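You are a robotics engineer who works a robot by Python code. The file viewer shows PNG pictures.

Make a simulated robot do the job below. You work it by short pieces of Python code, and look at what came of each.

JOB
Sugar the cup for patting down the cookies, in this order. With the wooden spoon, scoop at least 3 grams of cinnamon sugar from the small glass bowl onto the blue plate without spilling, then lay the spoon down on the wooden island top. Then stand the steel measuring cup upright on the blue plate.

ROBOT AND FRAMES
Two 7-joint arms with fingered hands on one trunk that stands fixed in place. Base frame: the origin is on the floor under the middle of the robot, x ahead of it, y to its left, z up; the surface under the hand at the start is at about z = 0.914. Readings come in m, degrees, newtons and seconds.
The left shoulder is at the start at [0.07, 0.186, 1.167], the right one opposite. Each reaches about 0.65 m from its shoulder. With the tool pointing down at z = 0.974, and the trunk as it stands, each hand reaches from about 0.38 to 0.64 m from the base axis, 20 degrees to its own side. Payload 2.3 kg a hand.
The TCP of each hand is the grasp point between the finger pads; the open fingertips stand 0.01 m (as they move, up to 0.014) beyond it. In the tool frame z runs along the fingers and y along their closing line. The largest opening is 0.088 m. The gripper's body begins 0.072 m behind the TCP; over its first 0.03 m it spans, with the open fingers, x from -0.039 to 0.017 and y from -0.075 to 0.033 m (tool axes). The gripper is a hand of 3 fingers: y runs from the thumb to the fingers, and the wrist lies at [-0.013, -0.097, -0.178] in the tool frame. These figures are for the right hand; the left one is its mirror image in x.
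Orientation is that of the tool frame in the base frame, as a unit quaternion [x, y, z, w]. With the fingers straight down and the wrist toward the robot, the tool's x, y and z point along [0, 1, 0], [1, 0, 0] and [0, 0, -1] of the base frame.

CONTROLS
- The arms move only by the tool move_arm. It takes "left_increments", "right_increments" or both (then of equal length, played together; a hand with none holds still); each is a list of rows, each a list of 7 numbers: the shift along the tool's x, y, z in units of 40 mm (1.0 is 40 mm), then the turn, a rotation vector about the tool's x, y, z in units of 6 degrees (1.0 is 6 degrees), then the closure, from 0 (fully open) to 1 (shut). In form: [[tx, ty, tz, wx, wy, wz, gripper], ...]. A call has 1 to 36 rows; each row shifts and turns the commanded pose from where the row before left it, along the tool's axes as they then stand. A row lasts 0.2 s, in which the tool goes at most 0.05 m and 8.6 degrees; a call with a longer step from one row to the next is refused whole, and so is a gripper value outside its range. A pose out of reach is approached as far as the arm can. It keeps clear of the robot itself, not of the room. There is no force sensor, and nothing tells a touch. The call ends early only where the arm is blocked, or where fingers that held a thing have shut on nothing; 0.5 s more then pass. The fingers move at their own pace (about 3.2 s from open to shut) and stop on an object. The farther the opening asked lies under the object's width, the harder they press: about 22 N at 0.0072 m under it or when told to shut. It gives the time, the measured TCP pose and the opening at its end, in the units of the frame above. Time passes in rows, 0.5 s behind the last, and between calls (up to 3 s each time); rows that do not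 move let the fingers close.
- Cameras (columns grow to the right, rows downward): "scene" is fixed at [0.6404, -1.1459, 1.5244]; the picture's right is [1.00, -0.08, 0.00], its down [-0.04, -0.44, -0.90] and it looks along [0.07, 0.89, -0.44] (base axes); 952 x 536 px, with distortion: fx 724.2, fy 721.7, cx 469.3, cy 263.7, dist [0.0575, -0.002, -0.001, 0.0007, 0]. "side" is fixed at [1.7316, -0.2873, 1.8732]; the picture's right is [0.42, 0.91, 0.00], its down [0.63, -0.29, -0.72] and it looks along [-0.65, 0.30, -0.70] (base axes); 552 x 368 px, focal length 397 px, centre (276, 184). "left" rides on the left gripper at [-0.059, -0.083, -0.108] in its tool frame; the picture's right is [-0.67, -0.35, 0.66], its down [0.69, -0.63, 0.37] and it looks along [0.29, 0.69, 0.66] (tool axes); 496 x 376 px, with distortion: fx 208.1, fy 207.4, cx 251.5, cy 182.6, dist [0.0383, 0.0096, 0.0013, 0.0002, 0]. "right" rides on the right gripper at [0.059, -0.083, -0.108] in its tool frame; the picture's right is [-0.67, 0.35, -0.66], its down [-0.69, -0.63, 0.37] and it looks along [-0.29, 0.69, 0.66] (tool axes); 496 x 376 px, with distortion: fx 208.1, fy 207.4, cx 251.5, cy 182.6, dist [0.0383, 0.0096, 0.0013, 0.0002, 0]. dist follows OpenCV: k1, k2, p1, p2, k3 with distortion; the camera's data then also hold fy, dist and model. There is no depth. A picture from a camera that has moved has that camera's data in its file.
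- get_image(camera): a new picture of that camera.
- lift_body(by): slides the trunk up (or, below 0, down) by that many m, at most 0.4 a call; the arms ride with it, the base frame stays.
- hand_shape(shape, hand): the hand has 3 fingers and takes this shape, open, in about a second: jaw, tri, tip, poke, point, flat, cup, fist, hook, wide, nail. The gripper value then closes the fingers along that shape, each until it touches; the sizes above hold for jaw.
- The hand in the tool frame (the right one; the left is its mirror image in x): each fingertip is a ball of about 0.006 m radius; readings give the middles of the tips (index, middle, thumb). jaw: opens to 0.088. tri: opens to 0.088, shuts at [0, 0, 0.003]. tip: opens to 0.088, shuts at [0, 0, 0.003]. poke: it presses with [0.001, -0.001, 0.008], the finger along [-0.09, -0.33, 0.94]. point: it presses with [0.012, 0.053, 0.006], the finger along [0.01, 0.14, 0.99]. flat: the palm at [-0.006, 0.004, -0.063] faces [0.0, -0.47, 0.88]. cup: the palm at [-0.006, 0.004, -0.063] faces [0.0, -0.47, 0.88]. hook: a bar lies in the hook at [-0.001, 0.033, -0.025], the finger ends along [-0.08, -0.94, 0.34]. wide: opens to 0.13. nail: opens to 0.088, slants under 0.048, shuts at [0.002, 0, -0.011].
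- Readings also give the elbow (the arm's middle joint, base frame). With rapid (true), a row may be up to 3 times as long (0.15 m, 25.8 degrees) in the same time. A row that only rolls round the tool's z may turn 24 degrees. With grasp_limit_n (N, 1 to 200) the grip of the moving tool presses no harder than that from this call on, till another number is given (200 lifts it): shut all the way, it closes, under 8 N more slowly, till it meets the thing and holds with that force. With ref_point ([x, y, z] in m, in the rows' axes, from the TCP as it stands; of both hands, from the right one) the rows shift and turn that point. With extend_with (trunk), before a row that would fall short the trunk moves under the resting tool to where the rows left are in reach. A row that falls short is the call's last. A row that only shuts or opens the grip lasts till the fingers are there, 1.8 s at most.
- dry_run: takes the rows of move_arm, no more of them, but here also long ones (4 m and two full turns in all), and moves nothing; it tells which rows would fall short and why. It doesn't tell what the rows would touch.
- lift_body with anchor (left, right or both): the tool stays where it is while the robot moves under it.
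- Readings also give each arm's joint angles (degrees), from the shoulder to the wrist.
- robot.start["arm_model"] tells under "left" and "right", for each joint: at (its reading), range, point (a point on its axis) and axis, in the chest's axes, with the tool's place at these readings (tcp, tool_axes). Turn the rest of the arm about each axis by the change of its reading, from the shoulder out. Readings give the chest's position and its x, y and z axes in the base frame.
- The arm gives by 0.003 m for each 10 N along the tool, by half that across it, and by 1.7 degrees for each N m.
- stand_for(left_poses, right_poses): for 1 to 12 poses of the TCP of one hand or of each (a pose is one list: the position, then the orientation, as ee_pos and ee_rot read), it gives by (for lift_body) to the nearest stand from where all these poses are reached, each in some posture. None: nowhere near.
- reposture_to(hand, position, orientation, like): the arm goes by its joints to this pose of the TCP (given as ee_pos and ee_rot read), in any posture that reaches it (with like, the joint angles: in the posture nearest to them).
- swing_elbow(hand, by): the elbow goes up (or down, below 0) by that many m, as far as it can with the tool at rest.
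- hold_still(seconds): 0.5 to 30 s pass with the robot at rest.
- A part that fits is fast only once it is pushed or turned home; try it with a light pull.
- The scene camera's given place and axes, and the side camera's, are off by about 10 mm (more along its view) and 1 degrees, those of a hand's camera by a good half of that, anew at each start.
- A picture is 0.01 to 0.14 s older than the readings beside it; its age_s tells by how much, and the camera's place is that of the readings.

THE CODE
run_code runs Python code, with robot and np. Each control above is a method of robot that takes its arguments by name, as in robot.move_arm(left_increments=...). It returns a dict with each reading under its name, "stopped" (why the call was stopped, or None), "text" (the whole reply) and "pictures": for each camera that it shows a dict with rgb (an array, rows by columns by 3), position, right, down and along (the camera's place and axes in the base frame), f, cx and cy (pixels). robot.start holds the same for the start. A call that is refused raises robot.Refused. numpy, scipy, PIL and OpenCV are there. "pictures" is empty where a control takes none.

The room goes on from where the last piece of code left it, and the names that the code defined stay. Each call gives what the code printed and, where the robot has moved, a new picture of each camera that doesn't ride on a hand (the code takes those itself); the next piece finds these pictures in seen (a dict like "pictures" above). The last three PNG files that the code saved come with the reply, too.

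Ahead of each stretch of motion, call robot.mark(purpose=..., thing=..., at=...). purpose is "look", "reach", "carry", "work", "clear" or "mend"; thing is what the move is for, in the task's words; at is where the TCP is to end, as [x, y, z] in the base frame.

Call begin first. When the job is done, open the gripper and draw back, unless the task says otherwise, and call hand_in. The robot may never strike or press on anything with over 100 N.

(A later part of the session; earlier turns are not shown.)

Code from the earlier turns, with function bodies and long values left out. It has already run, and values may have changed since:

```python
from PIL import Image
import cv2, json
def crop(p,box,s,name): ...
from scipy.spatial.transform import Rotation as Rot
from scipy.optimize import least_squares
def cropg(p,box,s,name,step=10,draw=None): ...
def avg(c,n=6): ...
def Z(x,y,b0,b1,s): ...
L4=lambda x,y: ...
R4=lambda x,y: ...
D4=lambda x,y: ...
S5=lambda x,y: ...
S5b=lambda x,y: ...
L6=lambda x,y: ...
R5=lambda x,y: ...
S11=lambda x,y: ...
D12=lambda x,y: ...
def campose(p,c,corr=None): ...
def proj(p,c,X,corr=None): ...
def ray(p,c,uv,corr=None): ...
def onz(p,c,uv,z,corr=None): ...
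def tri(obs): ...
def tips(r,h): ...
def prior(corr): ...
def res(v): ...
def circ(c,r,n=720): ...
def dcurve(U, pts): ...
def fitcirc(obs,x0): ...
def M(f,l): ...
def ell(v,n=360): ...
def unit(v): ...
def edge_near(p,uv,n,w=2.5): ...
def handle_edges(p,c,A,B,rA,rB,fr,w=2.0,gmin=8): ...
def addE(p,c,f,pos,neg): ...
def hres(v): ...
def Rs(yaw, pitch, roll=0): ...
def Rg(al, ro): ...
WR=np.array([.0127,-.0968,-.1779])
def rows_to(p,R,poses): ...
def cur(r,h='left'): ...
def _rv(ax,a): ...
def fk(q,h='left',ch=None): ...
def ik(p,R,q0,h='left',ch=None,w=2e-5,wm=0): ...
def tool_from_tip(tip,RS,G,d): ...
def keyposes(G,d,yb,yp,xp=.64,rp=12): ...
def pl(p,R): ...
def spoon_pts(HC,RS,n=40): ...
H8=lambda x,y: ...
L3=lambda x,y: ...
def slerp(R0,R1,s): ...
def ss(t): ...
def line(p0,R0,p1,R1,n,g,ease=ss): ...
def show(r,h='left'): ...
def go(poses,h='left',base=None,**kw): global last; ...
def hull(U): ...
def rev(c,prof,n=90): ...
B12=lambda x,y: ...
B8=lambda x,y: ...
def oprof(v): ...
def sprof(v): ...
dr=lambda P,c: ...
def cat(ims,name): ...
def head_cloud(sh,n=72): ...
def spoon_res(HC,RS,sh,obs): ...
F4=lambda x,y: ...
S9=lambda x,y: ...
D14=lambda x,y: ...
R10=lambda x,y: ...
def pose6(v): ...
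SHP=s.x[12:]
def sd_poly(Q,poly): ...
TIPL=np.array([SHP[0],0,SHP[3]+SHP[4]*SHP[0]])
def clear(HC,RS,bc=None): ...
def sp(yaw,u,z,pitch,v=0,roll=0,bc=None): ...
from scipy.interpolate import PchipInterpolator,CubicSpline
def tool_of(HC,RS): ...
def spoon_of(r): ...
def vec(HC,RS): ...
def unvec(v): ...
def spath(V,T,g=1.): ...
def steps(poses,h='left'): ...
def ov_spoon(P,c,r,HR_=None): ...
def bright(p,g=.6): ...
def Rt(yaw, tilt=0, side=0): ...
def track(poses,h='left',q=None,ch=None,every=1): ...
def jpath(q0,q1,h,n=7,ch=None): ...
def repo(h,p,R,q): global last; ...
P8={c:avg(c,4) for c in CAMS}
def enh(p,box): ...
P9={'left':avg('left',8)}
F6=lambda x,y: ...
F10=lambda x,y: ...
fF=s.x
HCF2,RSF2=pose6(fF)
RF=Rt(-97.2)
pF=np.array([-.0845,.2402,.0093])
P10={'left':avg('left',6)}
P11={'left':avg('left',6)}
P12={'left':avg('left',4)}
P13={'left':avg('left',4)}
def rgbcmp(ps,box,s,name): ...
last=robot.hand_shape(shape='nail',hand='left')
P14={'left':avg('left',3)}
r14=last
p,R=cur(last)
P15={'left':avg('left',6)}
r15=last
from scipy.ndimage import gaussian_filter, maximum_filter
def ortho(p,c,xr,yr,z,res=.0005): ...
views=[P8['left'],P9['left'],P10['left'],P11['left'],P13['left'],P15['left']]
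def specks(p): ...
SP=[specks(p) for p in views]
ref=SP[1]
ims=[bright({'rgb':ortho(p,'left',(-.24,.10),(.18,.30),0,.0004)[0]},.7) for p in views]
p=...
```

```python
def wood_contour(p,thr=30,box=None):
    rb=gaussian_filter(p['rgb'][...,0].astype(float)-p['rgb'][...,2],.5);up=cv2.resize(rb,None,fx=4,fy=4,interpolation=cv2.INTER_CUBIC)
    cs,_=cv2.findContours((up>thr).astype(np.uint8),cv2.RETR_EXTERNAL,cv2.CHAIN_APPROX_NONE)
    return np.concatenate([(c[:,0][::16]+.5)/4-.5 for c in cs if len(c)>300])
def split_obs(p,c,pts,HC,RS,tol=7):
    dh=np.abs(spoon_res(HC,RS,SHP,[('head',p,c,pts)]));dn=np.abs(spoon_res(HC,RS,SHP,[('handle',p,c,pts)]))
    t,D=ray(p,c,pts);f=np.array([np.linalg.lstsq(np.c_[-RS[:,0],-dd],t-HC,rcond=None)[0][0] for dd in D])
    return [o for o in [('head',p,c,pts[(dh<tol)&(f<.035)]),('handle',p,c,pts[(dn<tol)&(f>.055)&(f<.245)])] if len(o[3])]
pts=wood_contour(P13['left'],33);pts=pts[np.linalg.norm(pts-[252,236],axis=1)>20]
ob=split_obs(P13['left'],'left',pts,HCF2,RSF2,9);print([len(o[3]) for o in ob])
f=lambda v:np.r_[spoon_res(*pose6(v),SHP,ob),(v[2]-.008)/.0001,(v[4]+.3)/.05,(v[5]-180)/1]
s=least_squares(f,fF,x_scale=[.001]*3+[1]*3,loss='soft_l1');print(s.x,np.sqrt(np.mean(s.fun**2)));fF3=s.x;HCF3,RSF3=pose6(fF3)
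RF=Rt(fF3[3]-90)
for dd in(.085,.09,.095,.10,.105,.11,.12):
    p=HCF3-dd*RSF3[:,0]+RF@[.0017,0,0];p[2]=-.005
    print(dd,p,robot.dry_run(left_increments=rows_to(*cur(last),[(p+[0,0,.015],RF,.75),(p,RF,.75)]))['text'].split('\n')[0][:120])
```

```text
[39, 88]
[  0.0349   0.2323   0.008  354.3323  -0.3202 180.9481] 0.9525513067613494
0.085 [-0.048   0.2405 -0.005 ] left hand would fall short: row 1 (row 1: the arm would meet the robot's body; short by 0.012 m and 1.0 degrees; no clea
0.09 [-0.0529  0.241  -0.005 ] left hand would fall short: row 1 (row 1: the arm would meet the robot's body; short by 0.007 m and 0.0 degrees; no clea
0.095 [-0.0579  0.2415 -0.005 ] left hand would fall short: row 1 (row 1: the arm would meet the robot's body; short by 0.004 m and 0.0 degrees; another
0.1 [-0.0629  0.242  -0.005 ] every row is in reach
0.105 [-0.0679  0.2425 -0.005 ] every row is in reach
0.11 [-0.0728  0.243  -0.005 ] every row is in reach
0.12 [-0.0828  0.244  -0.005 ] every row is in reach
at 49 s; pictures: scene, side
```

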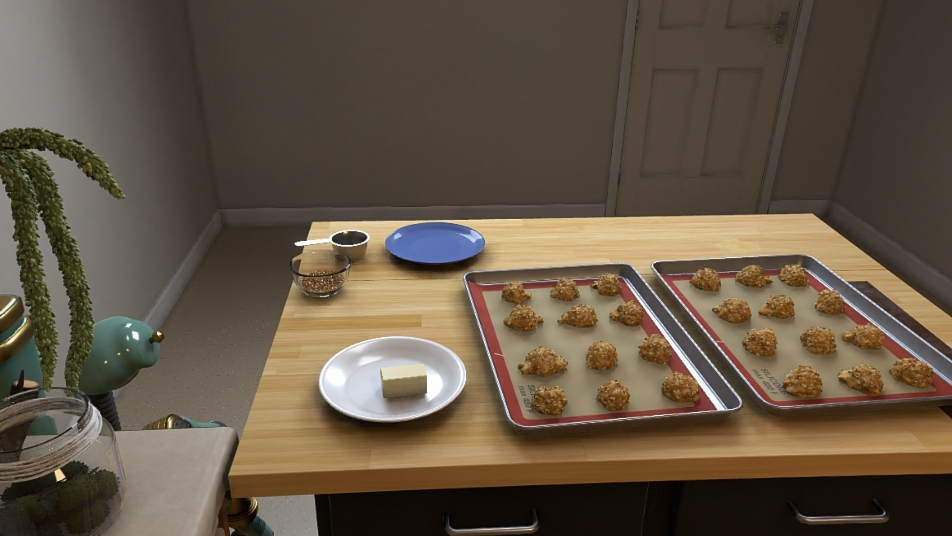

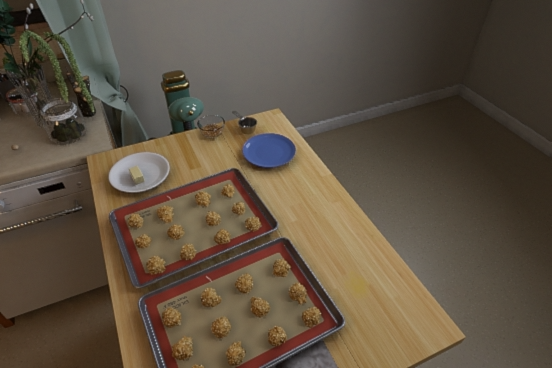

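```python
pF=HCF3-.102*RSF3[:,0]+RF@[.0017,0,0];pF[2]=-.0055
robot.mark(purpose='mend',thing='wooden spoon',at=[float(x) for x in pF])
p,R=cur(last)
poses=line(p,R,pF+[0,0,.014],RF,4,.75,ease=lambda t:t*t*(2-t))+[(pF+[0,0,z],RF,.75) for z in(.008,.003,0)]
go(poses)
P16={'left':avg('left',4)};r16=last;print(tips(last,'left'))
p,R=cur(last)
go([(p,R,1.)]*3,grasp_limit_n=5)
P17={'left':avg('left',4)};r17=last;print(tips(last,'left'))
cropg(bright(P17['left'],.75),(0,0,496,376),3,'a.png',20,draw=ov_spoon(P17,'left',r17,(HCF3,RSF3)))
cat([cropg(bright(P['left'],.55),(190,160,290,270),8,None,10,draw=[(proj(P['left'],'left',tips(r,'left')),(255,255,0))]) for P,r in((P16,r16),(P17,r17))],'b.png')
```

```text
stopped None t 51.1 [-0.0648, 0.2402, -0.0066] [0.999, -0.048, 0.0, 0.003] gap 0.0234 [[-0.0019, 0.0173, -0.0113], [0.007, -0.0028, -0.0389], [-0.0015, -0.0175, -0.0119]] [25.1, 45.2, 12.2, 87.6, -87.0, 54.9, -76.6] [0.0024, 0.0005, 0.4679]
err mm [ 0.0864 -1.9962 -1.1   ] deg [-0.3433  0.017  -0.166 ]
[[-0.0683  0.2232  0.0048]
 [-0.0576  0.2425  0.0323]
 [-0.0646  0.2578  0.0052]]
stopped None t 53.3 [-0.0652, 0.2406, -0.0064] [0.999, -0.049, 0.0, 0.003] gap 0.0056 [[-0.0029, 0.0051, -0.0123], [0.0067, -0.0035, -0.0453], [-0.0016, -0.0135, -0.0119]] [25.1, 45.2, 12.1, 87.6, -87.1, 54.9, -76.6] [0.0024, 0.0004, 0.4678]
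err mm [-0.4  0.4  0.2] deg [ 0.     -0.0003  0.1144]
[[-0.0686  0.2359  0.0059]
 [-0.0582  0.2437  0.0389]
 [-0.0655  0.2543  0.0054]]
at 53 s; pictures: scene, side, a.png, b.png
```

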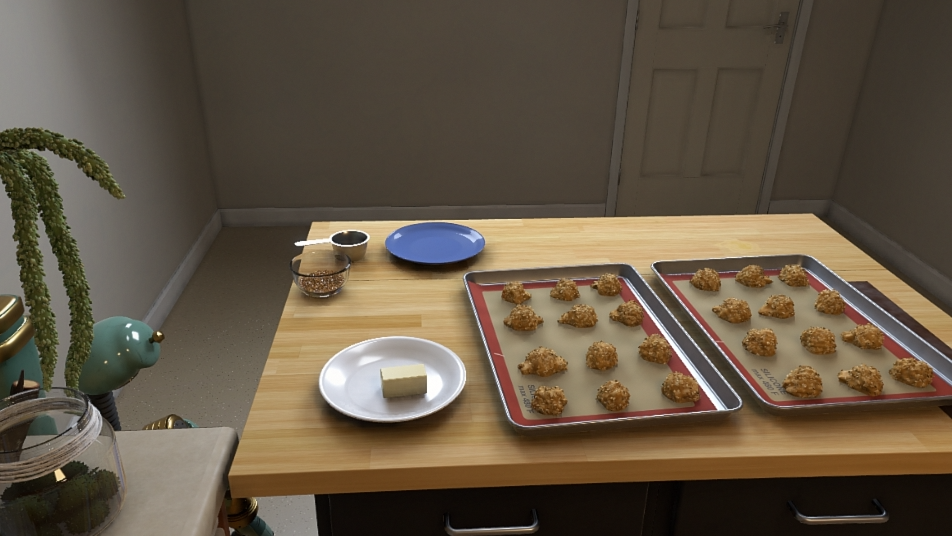

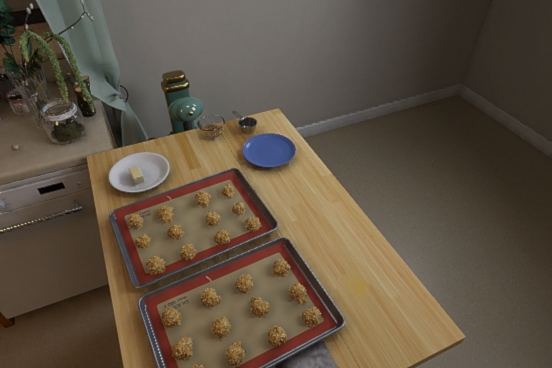

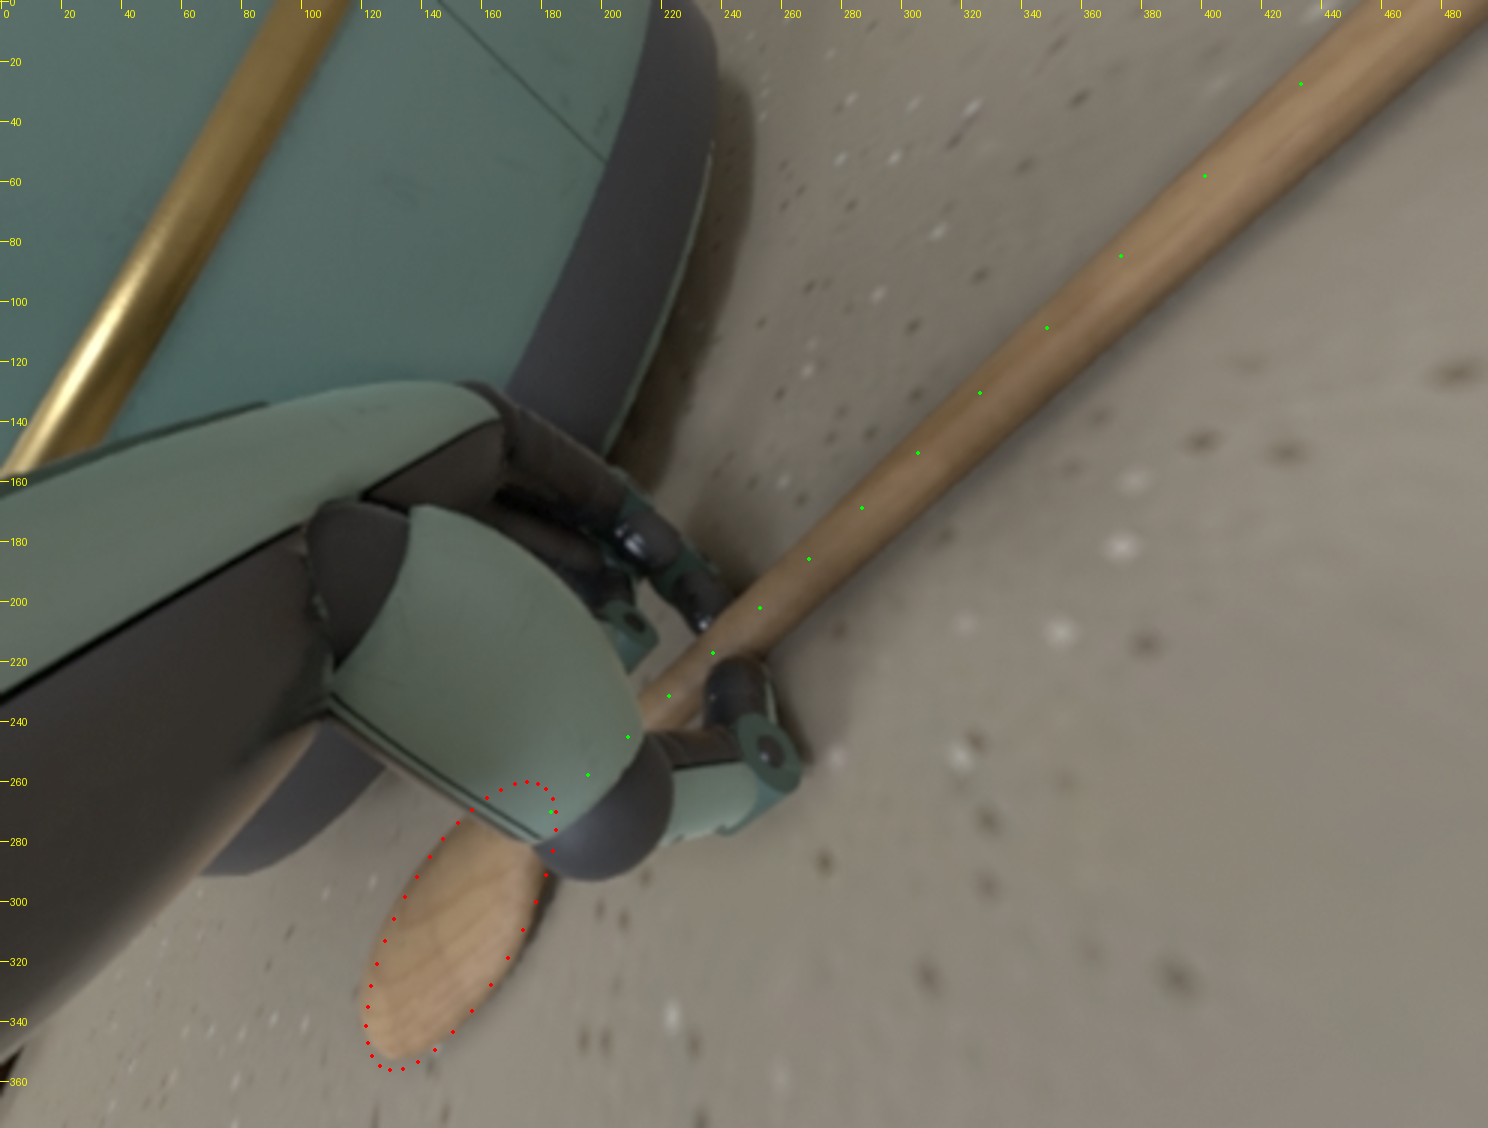

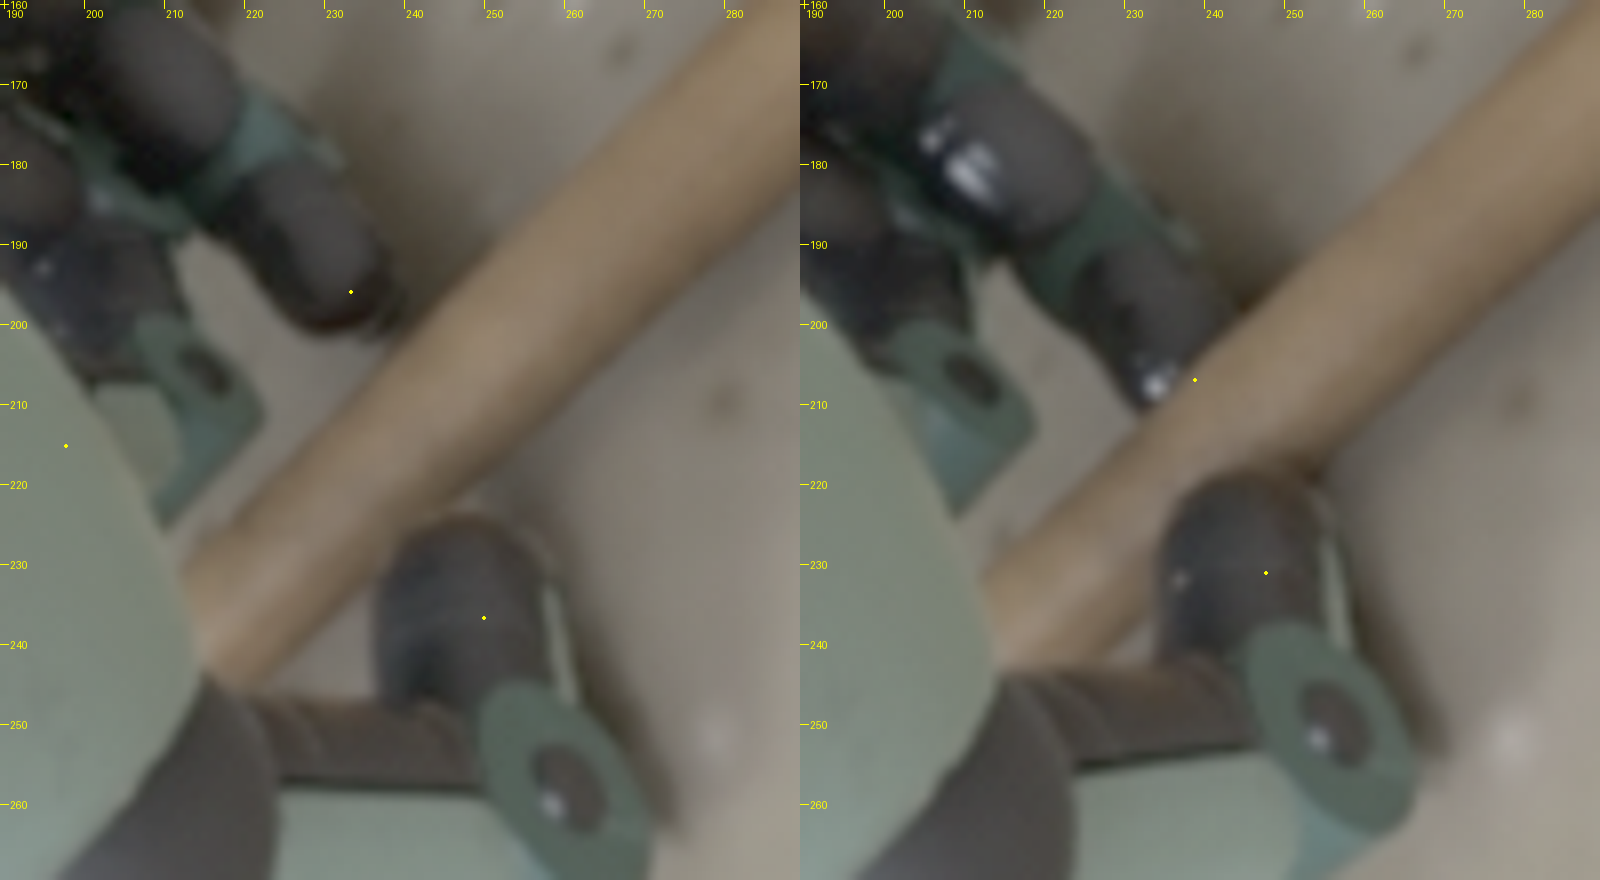

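```python
p,R=cur(last)
robot.mark(purpose='mend',thing='wooden spoon',at=[float(x) for x in p+[0,.045,.026]])
go([(p+np.array([0,y,z]),R,1.) for y,z in[(0,.006),(.002,.014),(.011,.021),(.025,.025),(.038,.026),(.045,.026)]])
P18={'left':avg('left',4)};r18=last;print(tips(last,'left'))
cropg(bright(P18['left'],.75),(0,0,496,376),3,'a.png',20)
cat([cropg(bright(P['left'],.55),(190,160,290,270),8,None,10,draw=[(proj(P['left'],'left',tips(r,'left')),(255,255,0))]) for P,r in((P17,r17),(P18,r18))],'b.png')
```

```text
stopped None t 54.8 [-0.0649, 0.2855, 0.0195] [0.999, -0.049, 0.0, 0.004] gap 0.0054 [[-0.0031, 0.007, -0.01], [0.0065, -0.002, -0.0469], [-0.0016, -0.0135, -0.0119]] [29.5, 51.1, 4.0, 86.7, -95.3, 60.0, -71.2] [0.0023, 0.0007, 0.4678]
err mm [ 0.3 -0.1 -0.1] deg [-0.1144  0.0056  0.    ]
[[-0.0687  0.2789  0.0296]
 [-0.0582  0.2872  0.0664]
 [-0.0652  0.2992  0.0313]]
at 55 s; pictures: scene, side, a.png, b.png
```

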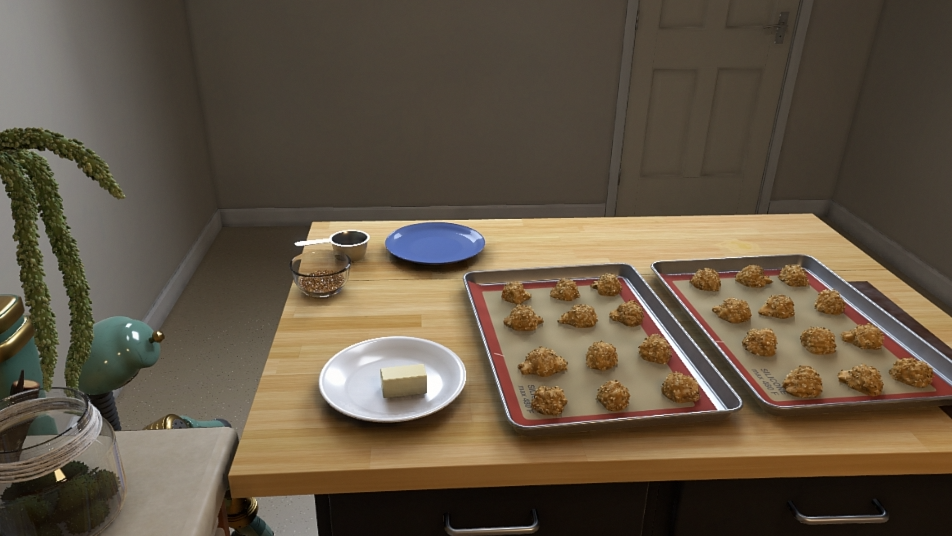

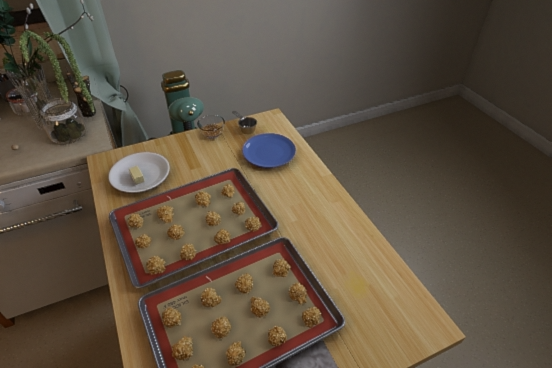

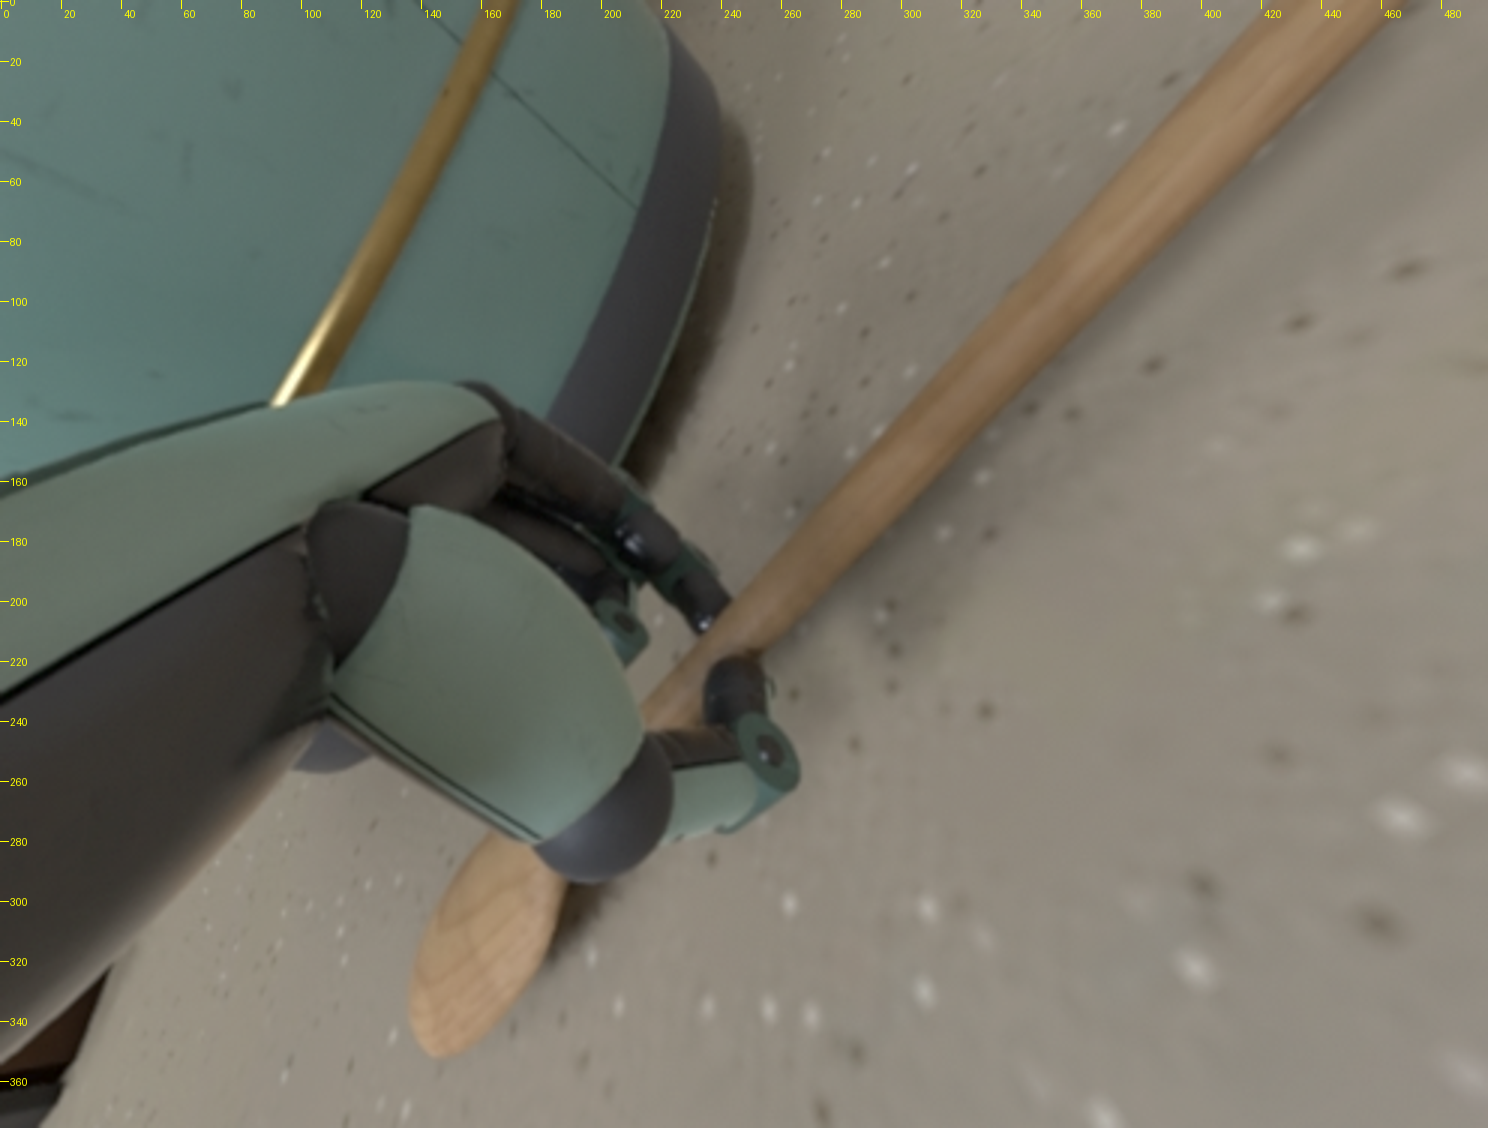

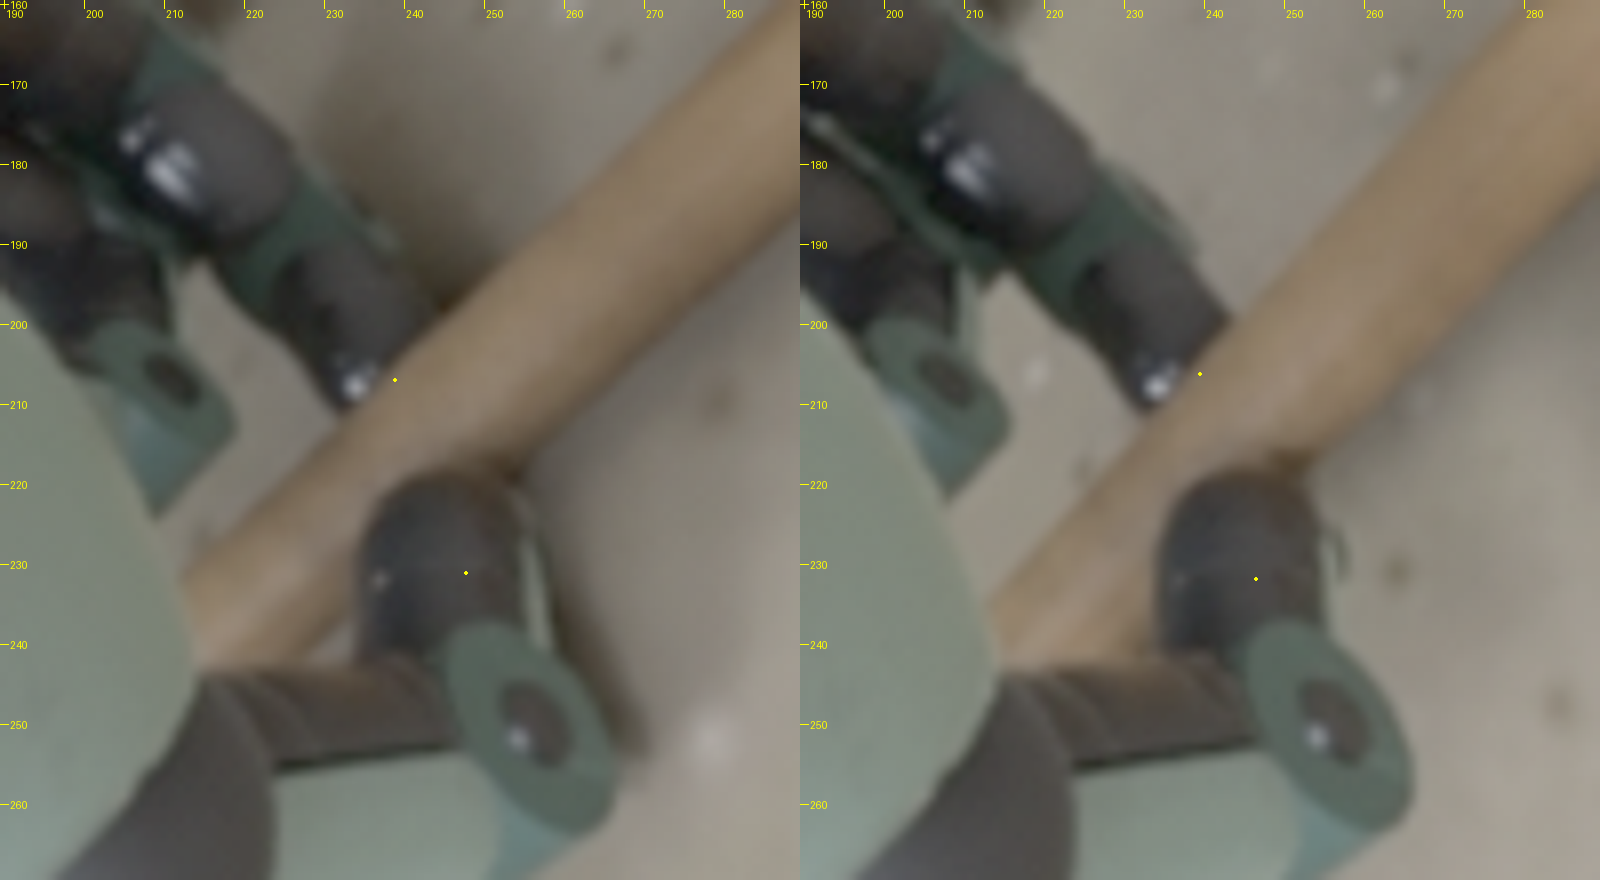

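```python
CHL=np.array(last['chest position'])
def fit_spoon(obs,HC,RS,prior=None):
    def mk(v): return HC+v[:3],RS@Rot.from_rotvec(v[3:]).as_matrix()
    f=lambda v:np.r_[spoon_res(*mk(v),SHP,obs),(prior(*mk(v)) if prior else []),v[:3]/.05,v[3:]/.7]
    s=least_squares(f,np.zeros(6),x_scale=[.001]*3+[.01]*3,loss='soft_l1');print('rms',np.sqrt(np.mean(s.fun**2)));return mk(s.x)
PIN=np.array([-.0023,-.0037,-.0115])
p,R=cur(r18);pin=p+R@PIN
ob=[('handle',P18['left'],'left',M(L3,[(800,527),(900,420),(1000,307),(1100,193),(1200,76),(1260,10),(800,612),(900,512),(1000,410),(1100,305),(1200,205),(1300,100),(1380,22)])),
('head',P18['left'],'left',M(L3,[(485,840),(448,888),(420,950),(408,1005),(418,1043),(440,1057),(480,1040),(525,990),(555,925)]))]
RSg=Rs(fF3[3],10,180)
HC18,RS18=fit_spoon(ob,pin+.102*RSg[:,0],RSg,prior=lambda HC,RS:(HC-.102*RS[:,0]-pin)/.002)
print(HC18,Rot.from_matrix(RS18).as_euler('ZYX',degrees=True),HC18+RS18@TIPL)
hc_t=R.T@(HC18-p);RS_t=R.T@RS18
tip0=HC18+RS18@TIPL;tip_t=R.T@(tip0-p)
def hang_path(V,T):
    V=np.array(V,float);T=np.array(T,float);f=PchipInterpolator(np.r_[T[0]-1,T,T[-1]+1],np.r_[V[:1],V,V[-1:]]);out=[]
    for t in np.arange(T[0]+1,T[-1]+.1):
        v=f(t);Rr=Rt(v[3],0,-v[4]);out.append((v[:3]-Rr@tip_t,Rr,1.))
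    return out
y0=fF3[3]-450
V=[[*tip0,y0,0],[tip0[0],tip0[1],tip0[2],y0,35],[tip0[0]+.01,tip0[1],tip0[2]+.004,y0+8,72],[.19,.26,.03,y0+40,80],[.32,.17,.05,0,80]]
poses=hang_path(V,[0,8,15,23,34]);print(steps(poses));print(poses[-1][1]@RS_t)
track(poses,ch=CHL,every=2)
print(robot.dry_run(left_increments=rows_to(p,R,poses))['text'])
```

```text
rms 0.7759559320628363
[0.034  0.2775 0.0241] [  -5.6545    3.695  -178.2432] [0.0767 0.2734 0.0176]
(array([ 2.5,  6.7, 10. , 12.4, 13.9, 14.5, 14.1, 12.8, 13.6, 16.1, 17.4, 17.3, 16. , 13.3,  9.4,  9.4, 13.6, 16.6, 18.6, 19.5, 19.2, 17.9, 15.6, 15.7, 18.6,
       20.7, 21.8, 22. , 21.2, 19.4, 16.7, 13. ,  8.5,  3. ]), array([1.1, 2.7, 4. , 5. , 5.6, 5.8, 5.7, 5.2, 5.4, 6.2, 6.5, 6.4, 5.8, 4.7, 3.2, 2.8, 3.4, 4. , 4.4, 4.7, 4.8, 4.8, 4.6, 5. , 5.8, 6.4, 6.7, 6.7, 6.5, 5.9,
       5.1, 4. , 2.6, 0.9]))
[[ 0.0002  0.9993 -0.0387]
 [ 0.1094 -0.0385 -0.9933]
 [-0.994  -0.0041 -0.1094]]
0 [ 32.  51.   2.  88. -96.  59. -70.] 0.0 [-0.0648  0.2856  0.022 ] elbow [0.1245 0.3616 0.3331] wrist [-0.0396  0.3804  0.1996]
2 [ 42.  50.  -6.  95. -97.  54. -65.] 0.0001 [-0.0634  0.2855  0.0386] elbow [0.1478 0.3615 0.3454] wrist [-0.0176  0.3783  0.2131]
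4 [ 55.  44. -17. 103. -99.  50. -54.] 0.0001 [-0.0571  0.2848  0.0641] elbow [0.1864 0.3477 0.3582] wrist [0.0199 0.3745 0.2289]
6 [  63.   33.  -26.  108. -105.   50.  -37.] 0.0001 [-0.0452  0.2837  0.09  ] elbow [0.2248 0.3172 0.3654] wrist [0.0633 0.3702 0.238 ]
8 [  67.   22.  -32.  108. -112.   55.  -18.] 0.0001 [-0.0297  0.2817  0.1112] elbow [0.2501 0.2816 0.3672] wrist [0.1037 0.3663 0.2386]
10 [  67.   12.  -37.  103. -121.   66.    4.] 0.0001 [-0.0051  0.2771  0.1333] elbow [0.2642 0.2456 0.3654] wrist [0.1506 0.3638 0.2302]
12 [  66.    8.  -40.   93. -127.   80.   23.] 0.0001 [0.0236 0.2726 0.1495] elbow [0.2651 0.2301 0.3591] wrist [0.1917 0.3664 0.2136]
14 [  64.    9.  -41.   84. -130.   90.   34.] 0.0001 [0.0448 0.2699 0.1573] elbow [0.2607 0.2334 0.3528] wrist [0.2137 0.3736 0.2002]
16 [  63.   12.  -40.   76. -130.   99.   41.] 0.0001 [0.0671 0.2659 0.1611] elbow [0.2565 0.2448 0.3513] wrist [0.2278 0.3852 0.1944]
18 [  62.   16.  -38.   66. -127.  108.   51.] 0.0001 [0.1017 0.26   0.1645] elbow [0.2498 0.262  0.3508] wrist [0.2455 0.4008 0.19  ]
20 [  62.   24.  -30.   56. -125.  114.   65.] 0.0002 [0.1397 0.2532 0.1675] elbow [0.2404 0.2859 0.355 ] wrist [0.2593 0.4157 0.1879]
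22 [  63.   31.  -19.   50. -125.  114.   77.] 0.0001 [0.1723 0.2457 0.1703] elbow [0.2307 0.3068 0.3617] wrist [0.264  0.4256 0.1888]
24 [  66.   33.  -16.   54. -118.  112.   82.] 0.0 [0.2032 0.2311 0.1738] elbow [0.2317 0.3121 0.3698] wrist [0.2597 0.4252 0.1921]
26 [  71.   33.  -13.   64. -111.  106.   84.] 0.0001 [0.2387 0.2083 0.1784] elbow [0.2388 0.314  0.3859] wrist [0.2497 0.4101 0.1967]
28 [  77.   34.  -10.   77. -102.   99.   82.] 0.0001 [0.2737 0.1834 0.1833] elbow [0.2459 0.3138 0.4025] wrist [0.2383 0.3824 0.2016]
30 [ 80.  34.  -7.  87. -93.  94.  78.] 0.0 [0.3025 0.162  0.1874] elbow [0.2506 0.3125 0.4137] wrist [0.2297 0.3506 0.2057]
32 [ 82.  33.  -3.  93. -86.  91.  75.] 0.0 [0.3195 0.1491 0.1899] elbow [0.2528 0.3111 0.4183] wrist [0.2255 0.328  0.2082]
33 [ 82.  33.  -3.  94. -85.  90.  74.] 0.0 [0.3218 0.1473 0.1903] elbow [0.2531 0.3109 0.4188] wrist [0.225  0.3246 0.2086]
every row is in reach
left fingertips at the last pose, as now bent (base frame): [[0.328, 0.156, 0.195], [0.32, 0.195, 0.192], [0.308, 0.159, 0.195]]
at 55 s; pictures: scene, side
```

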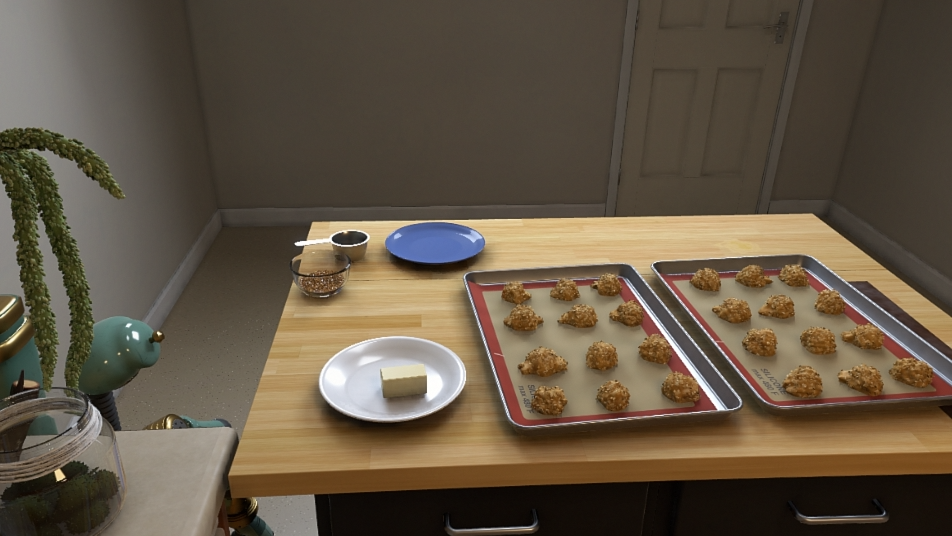

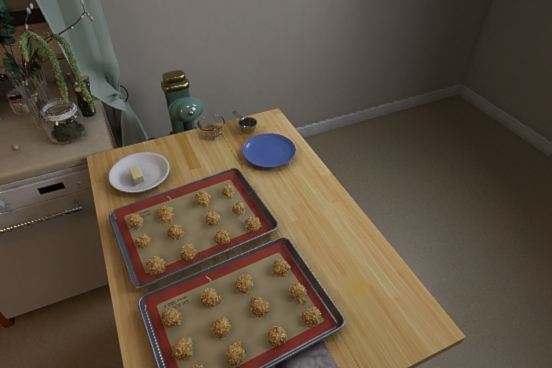

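```python
p,R=cur(r17);pin17=p+R@PIN
ob17=[('handle',P17['left'],'left',M(L3,[(800,538),(900,443),(1000,347),(1100,250),(1200,155),(1300,58),(800,620),(900,532),(1000,445),(1100,357),(1200,268),(1300,180),(1440,55)])),
('head',P17['left'],'left',M(L3,[(460,822),(410,880),(372,950),(359,1005),(368,1045),(392,1059),(440,1037),(495,970),(530,900)]))]
RSg=Rs(fF3[3],0,180)
HC17,RS17=fit_spoon(ob17,pin17+.102*RSg[:,0],RSg,prior=lambda HC,RS:(HC-.102*RS[:,0]-pin17)/.002)
print(HC17,Rot.from_matrix(RS17).as_euler('ZYX',degrees=True),HC17+RS17@TIPL,HC17-.102*RS17[:,0]-pin17,HC18-.102*RS18[:,0]-pin)
Pn={'left':avg('left',4),'right':avg('right',3)}
cat([cropg(bright(P17['left'],.75),(100,0,496,376),2,None,20,draw=ov_spoon(P17,'left',r17,(HC17,RS17))),cropg(bright(Pn['left'],.75),(100,0,496,376),2,None,20,draw=ov_spoon(P18,'left',r18,(HC18,RS18)))],'a.png')
rgbcmp([P17['left'],P18['left'],Pn['left']],(100,0,496,376),3,'b.png')
cropg(bright(Pn['right'],.75),(0,0,496,376),2,'c.png',20)
```

```text
rms 0.6660711395639874
[0.035  0.231  0.0081] [  -7.4909   -0.123  -177.1729] [0.0779 0.2255 0.0044] [ 0.001  -0.0003  0.0028] [-0.0005 -0.0019 -0.0003]
at 55 s; pictures: a.png, b.png, c.png
```

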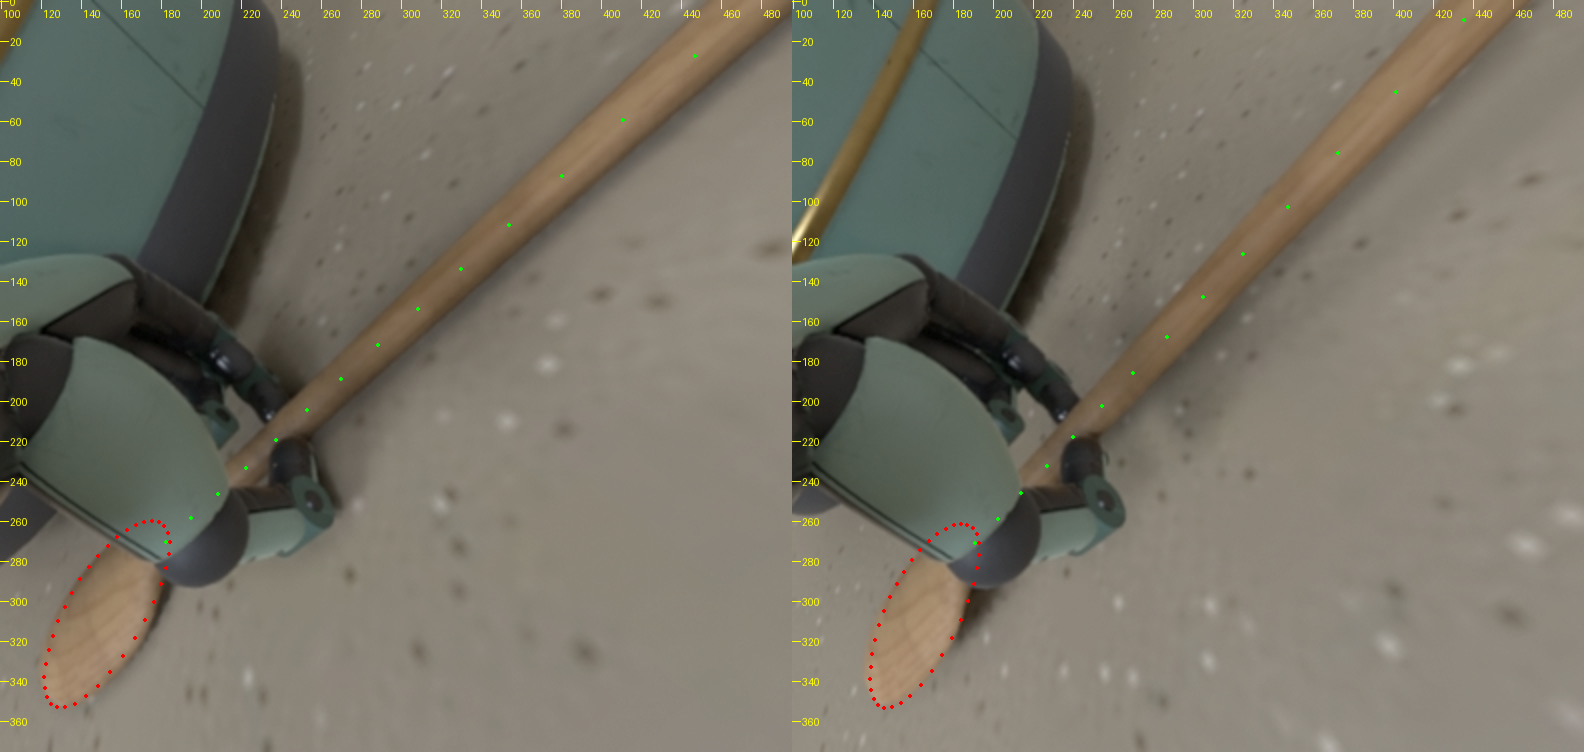

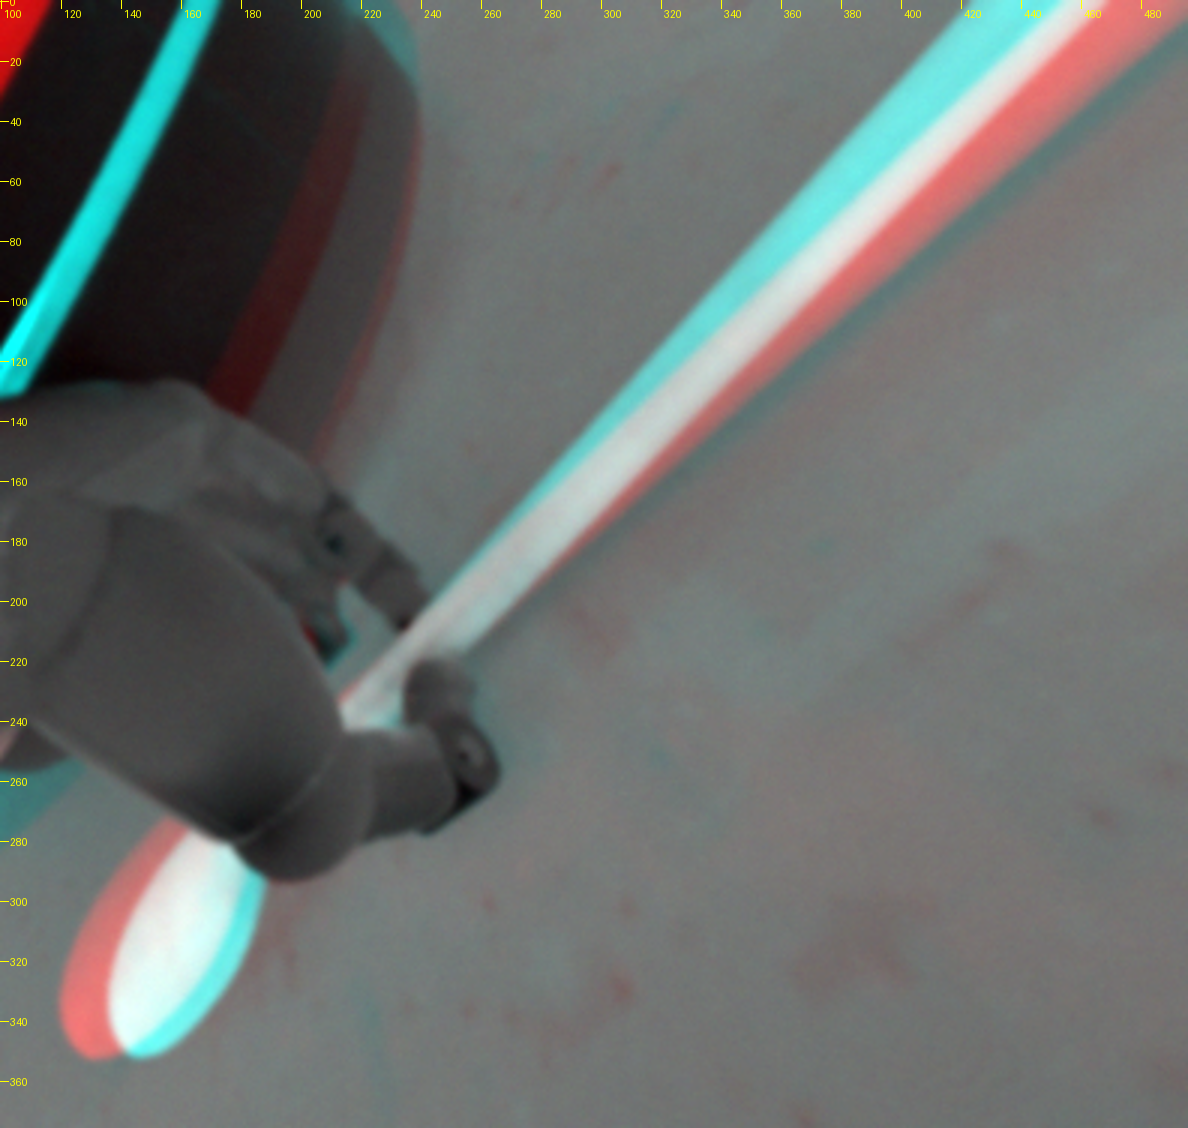

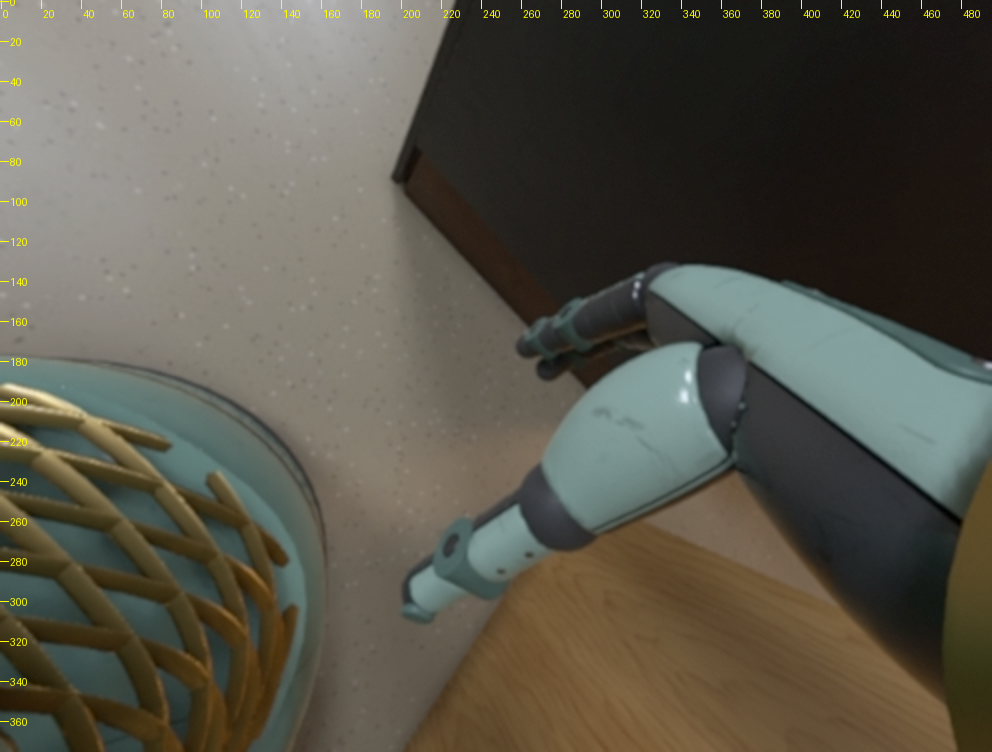

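```python
BAR=np.array([-.002,.015,-.043]);WRr=WR*[-1,1,1]
def R_hook(headw): # right tool, x up; headw: heading of the wrist as seen from the bar
    R0=np.array([[0,0,1],[1,0,0],[0,1,0.]]).T;w=R0@(WRr-BAR);h0=np.degrees(np.arctan2(w[1],w[0]))
    return Rot.from_euler('Z',headw-h0,degrees=True).as_matrix()@R0
RH=R_hook(-115);pH=np.array([.34,.13,.30])-RH@BAR
pr,Rr=cur(last,'right')
rp=line(pr,Rr,pH,RH,18,0);track(rp,'right',ch=CHL,every=3)
print(robot.dry_run(right_increments=rows_to(pr,Rr,rp))['text'])
p,R=cur(last)
V=[[*tip0,y0,0],[tip0[0],tip0[1],tip0[2],y0,35],[tip0[0]+.01,tip0[1],tip0[2]+.008,y0+14,72],[.18,.25,.04,y0+48,84],[.342,.13,.035,0,85]]
poses=hang_path(V,[0,8,15,23,35]);print(steps(poses));track(poses,ch=CHL,every=4)
print('end r,z',[(round(np.hypot(*e[:2]),3),round(e[2],2)) for e in [pp_+RR@(hc_t-.2575*RS_t[:,0]) for pp_,RR,g in poses[::3]]])
robot.mark(purpose='mend',thing='wooden spoon',at=[float(x) for x in poses[-1][0]])
go(poses)
P19={c:avg(c,4) for c in('left','right')};r19=last;print(last['t'])
cat([cropg(bright(P19['left'],.75),(0,0,496,376),2,None,20,draw=ov_spoon(P19,'left',r19)),cropg(bright(P19['right'],.75),(0,0,496,376),2,None,20,draw=ov_spoon(P19,'right',r19))],'a.png')
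cat([cropg(bright(P['left'],.55),(190,160,290,270),8,None,10,draw=[(proj(P['left'],'left',tips(r,'left')),(255,255,0))]) for P,r in((P18,r18),(P19,r19))],'b.png')
```

```text
0 [167.   4.  32. 120. -20. -44.  44.] 0.0 [ 0.2843 -0.0689  0.3696] elbow [ 0.1387 -0.1921  0.6861] wrist [ 0.2819 -0.0844  0.572 ]
3 [164.   8.  32. 123. -19. -33.  45.] 0.0 [ 0.2879 -0.0409  0.3616] elbow [ 0.1502 -0.2064  0.6813] wrist [ 0.2805 -0.0929  0.5577]
6 [154.  13.  34. 129. -18. -10.  45.] 0.0001 [0.2943 0.0093 0.3473] elbow [ 0.1839 -0.2252  0.6623] wrist [ 0.2767 -0.1026  0.5158]
9 [132.  15.  38. 131. -23.  21.  43.] 0.0001 [0.3018 0.0682 0.3304] elbow [ 0.2463 -0.2336  0.6048] wrist [ 0.2714 -0.0976  0.4436]
12 [104.  13.  45. 122. -38.  42.  43.] 0.0001 [0.3088 0.1228 0.3149] elbow [ 0.2912 -0.2221  0.5085] wrist [ 0.2674 -0.0704  0.3617]
15 [ 87.   7.  49. 107. -52.  51.  48.] 0.0001 [0.3136 0.1596 0.3043] elbow [ 0.2955 -0.1978  0.439 ] wrist [ 0.266  -0.0377  0.3026]
17 [ 83.   5.  49. 103. -56.  52.  50.] 0.0 [0.3146 0.1678 0.302 ] elbow [ 0.2934 -0.1903  0.4246] wrist [ 0.2658 -0.0288  0.2893]
every row is in reach
right fingertips at the last pose, as now bent (base frame): [[0.363, 0.183, 0.307], [0.363, 0.184, 0.293], [0.267, 0.157, 0.302]]
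(array([ 2.5,  6.7, 10. , 12.4, 13.9, 14.5, 14.1, 12.8, 13.5, 16. , 17.4, 17.5, 16.5, 14.3, 11. , 11.1, 14.5, 16.9, 18.4, 18.9, 18.5, 17.3, 15.4, 16. , 19.1,
       21.5, 23. , 23.6, 23.3, 22.1, 20.1, 17.1, 13.3,  8.6,  3.1]), array([1.1, 2.7, 4. , 5. , 5.6, 5.8, 5.7, 5.2, 5.3, 6.1, 6.5, 6.5, 6.2, 5.4, 4.2, 3.8, 4.3, 4.7, 4.9, 5. , 4.9, 4.7, 4.3, 4.4, 4.9, 5.1, 5.3, 5.3, 5.1, 4.7,
       4.2, 3.6, 2.7, 1.8, 0.6]))
0 [ 32.  51.   2.  88. -96.  59. -70.] 0.0 [-0.0648  0.2856  0.022 ] elbow [0.1245 0.3616 0.3331] wrist [-0.0396  0.3804  0.1996]
4 [ 55.  44. -17. 103. -99.  50. -54.] 0.0001 [-0.0571  0.2848  0.0641] elbow [0.1864 0.3477 0.3582] wrist [0.0199 0.3745 0.2289]
8 [  67.   22.  -32.  108. -112.   55.  -18.] 0.0001 [-0.0299  0.2813  0.1112] elbow [0.2498 0.2823 0.3673] wrist [0.103  0.3664 0.2387]
12 [  66.   10.  -39.   94. -126.   81.   22.] 0.0001 [0.0223 0.2686 0.1514] elbow [0.2638 0.2397 0.3613] wrist [0.1829 0.3734 0.2174]
16 [  63.   16.  -39.   76. -128.  102.   43.] 0.0001 [0.0697 0.2614 0.168 ] elbow [0.2515 0.2607 0.3526] wrist [0.2141 0.4008 0.1973]
20 [  64.   29.  -24.   59. -127.  114.   68.] 0.0002 [0.1402 0.2483 0.1795] elbow [0.2332 0.3044 0.3627] wrist [0.2354 0.4271 0.1893]
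24 [  66.   36.  -12.   58. -118.  112.   84.] 0.0 [0.2032 0.2244 0.1812] elbow [0.2256 0.3206 0.3713] wrist [0.2381 0.4242 0.1862]
28 [  72.   34.   -4.   73. -102.  100.   86.] 0.0 [0.2781 0.1724 0.1792] elbow [0.2399 0.3132 0.387 ] wrist [0.2399 0.3716 0.1827]
32 [ 74.  31.   5.  83. -87.  89.  81.] 0.0 [0.3349 0.1271 0.1771] elbow [0.2513 0.3001 0.3922] wrist [0.2456 0.3093 0.18  ]
34 [ 74.  30.   7.  84. -84.  88.  80.] 0.0 [0.3438 0.1196 0.1767] elbow [0.2529 0.2973 0.3919] wrist [0.247  0.2979 0.1795]
end r,z [(np.float64(0.375), np.float64(0.05)), (np.float64(0.367), np.float64(0.11)), (np.float64(0.343), np.float64(0.19)), (np.float64(0.308), np.float64(0.25)), (np.float64(0.269), np.float64(0.3)), (np.float64(0.263), np.float64(0.32)), (np.float64(0.273), np.float64(0.33)), (np.float64(0.294), np.float64(0.34)), (np.float64(0.308), np.float64(0.34)), (np.float64(0.324), np.float64(0.34)), (np.float64(0.347), np.float64(0.34)), (np.float64(0.363), np.float64(0.34))]
stopped None t 62.2 [0.3439, 0.119, 0.1763] [0.524, 0.524, -0.476, 0.474] gap 0.006 [[-0.0033, 0.0051, -0.011], [0.0071, -0.0025, -0.0479], [-0.0017, -0.0138, -0.0122]] [74.6, 34.7, 12.0, 86.1, -88.2, 82.7, 77.6] [0.0027, -0.0001, 0.4671]
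err mm [ 0.0556 -0.5754 -0.4362] deg [ 0.1195  0.6161 -0.1095]
62.2
at 62 s; pictures: scene, side, a.png, b.png
```

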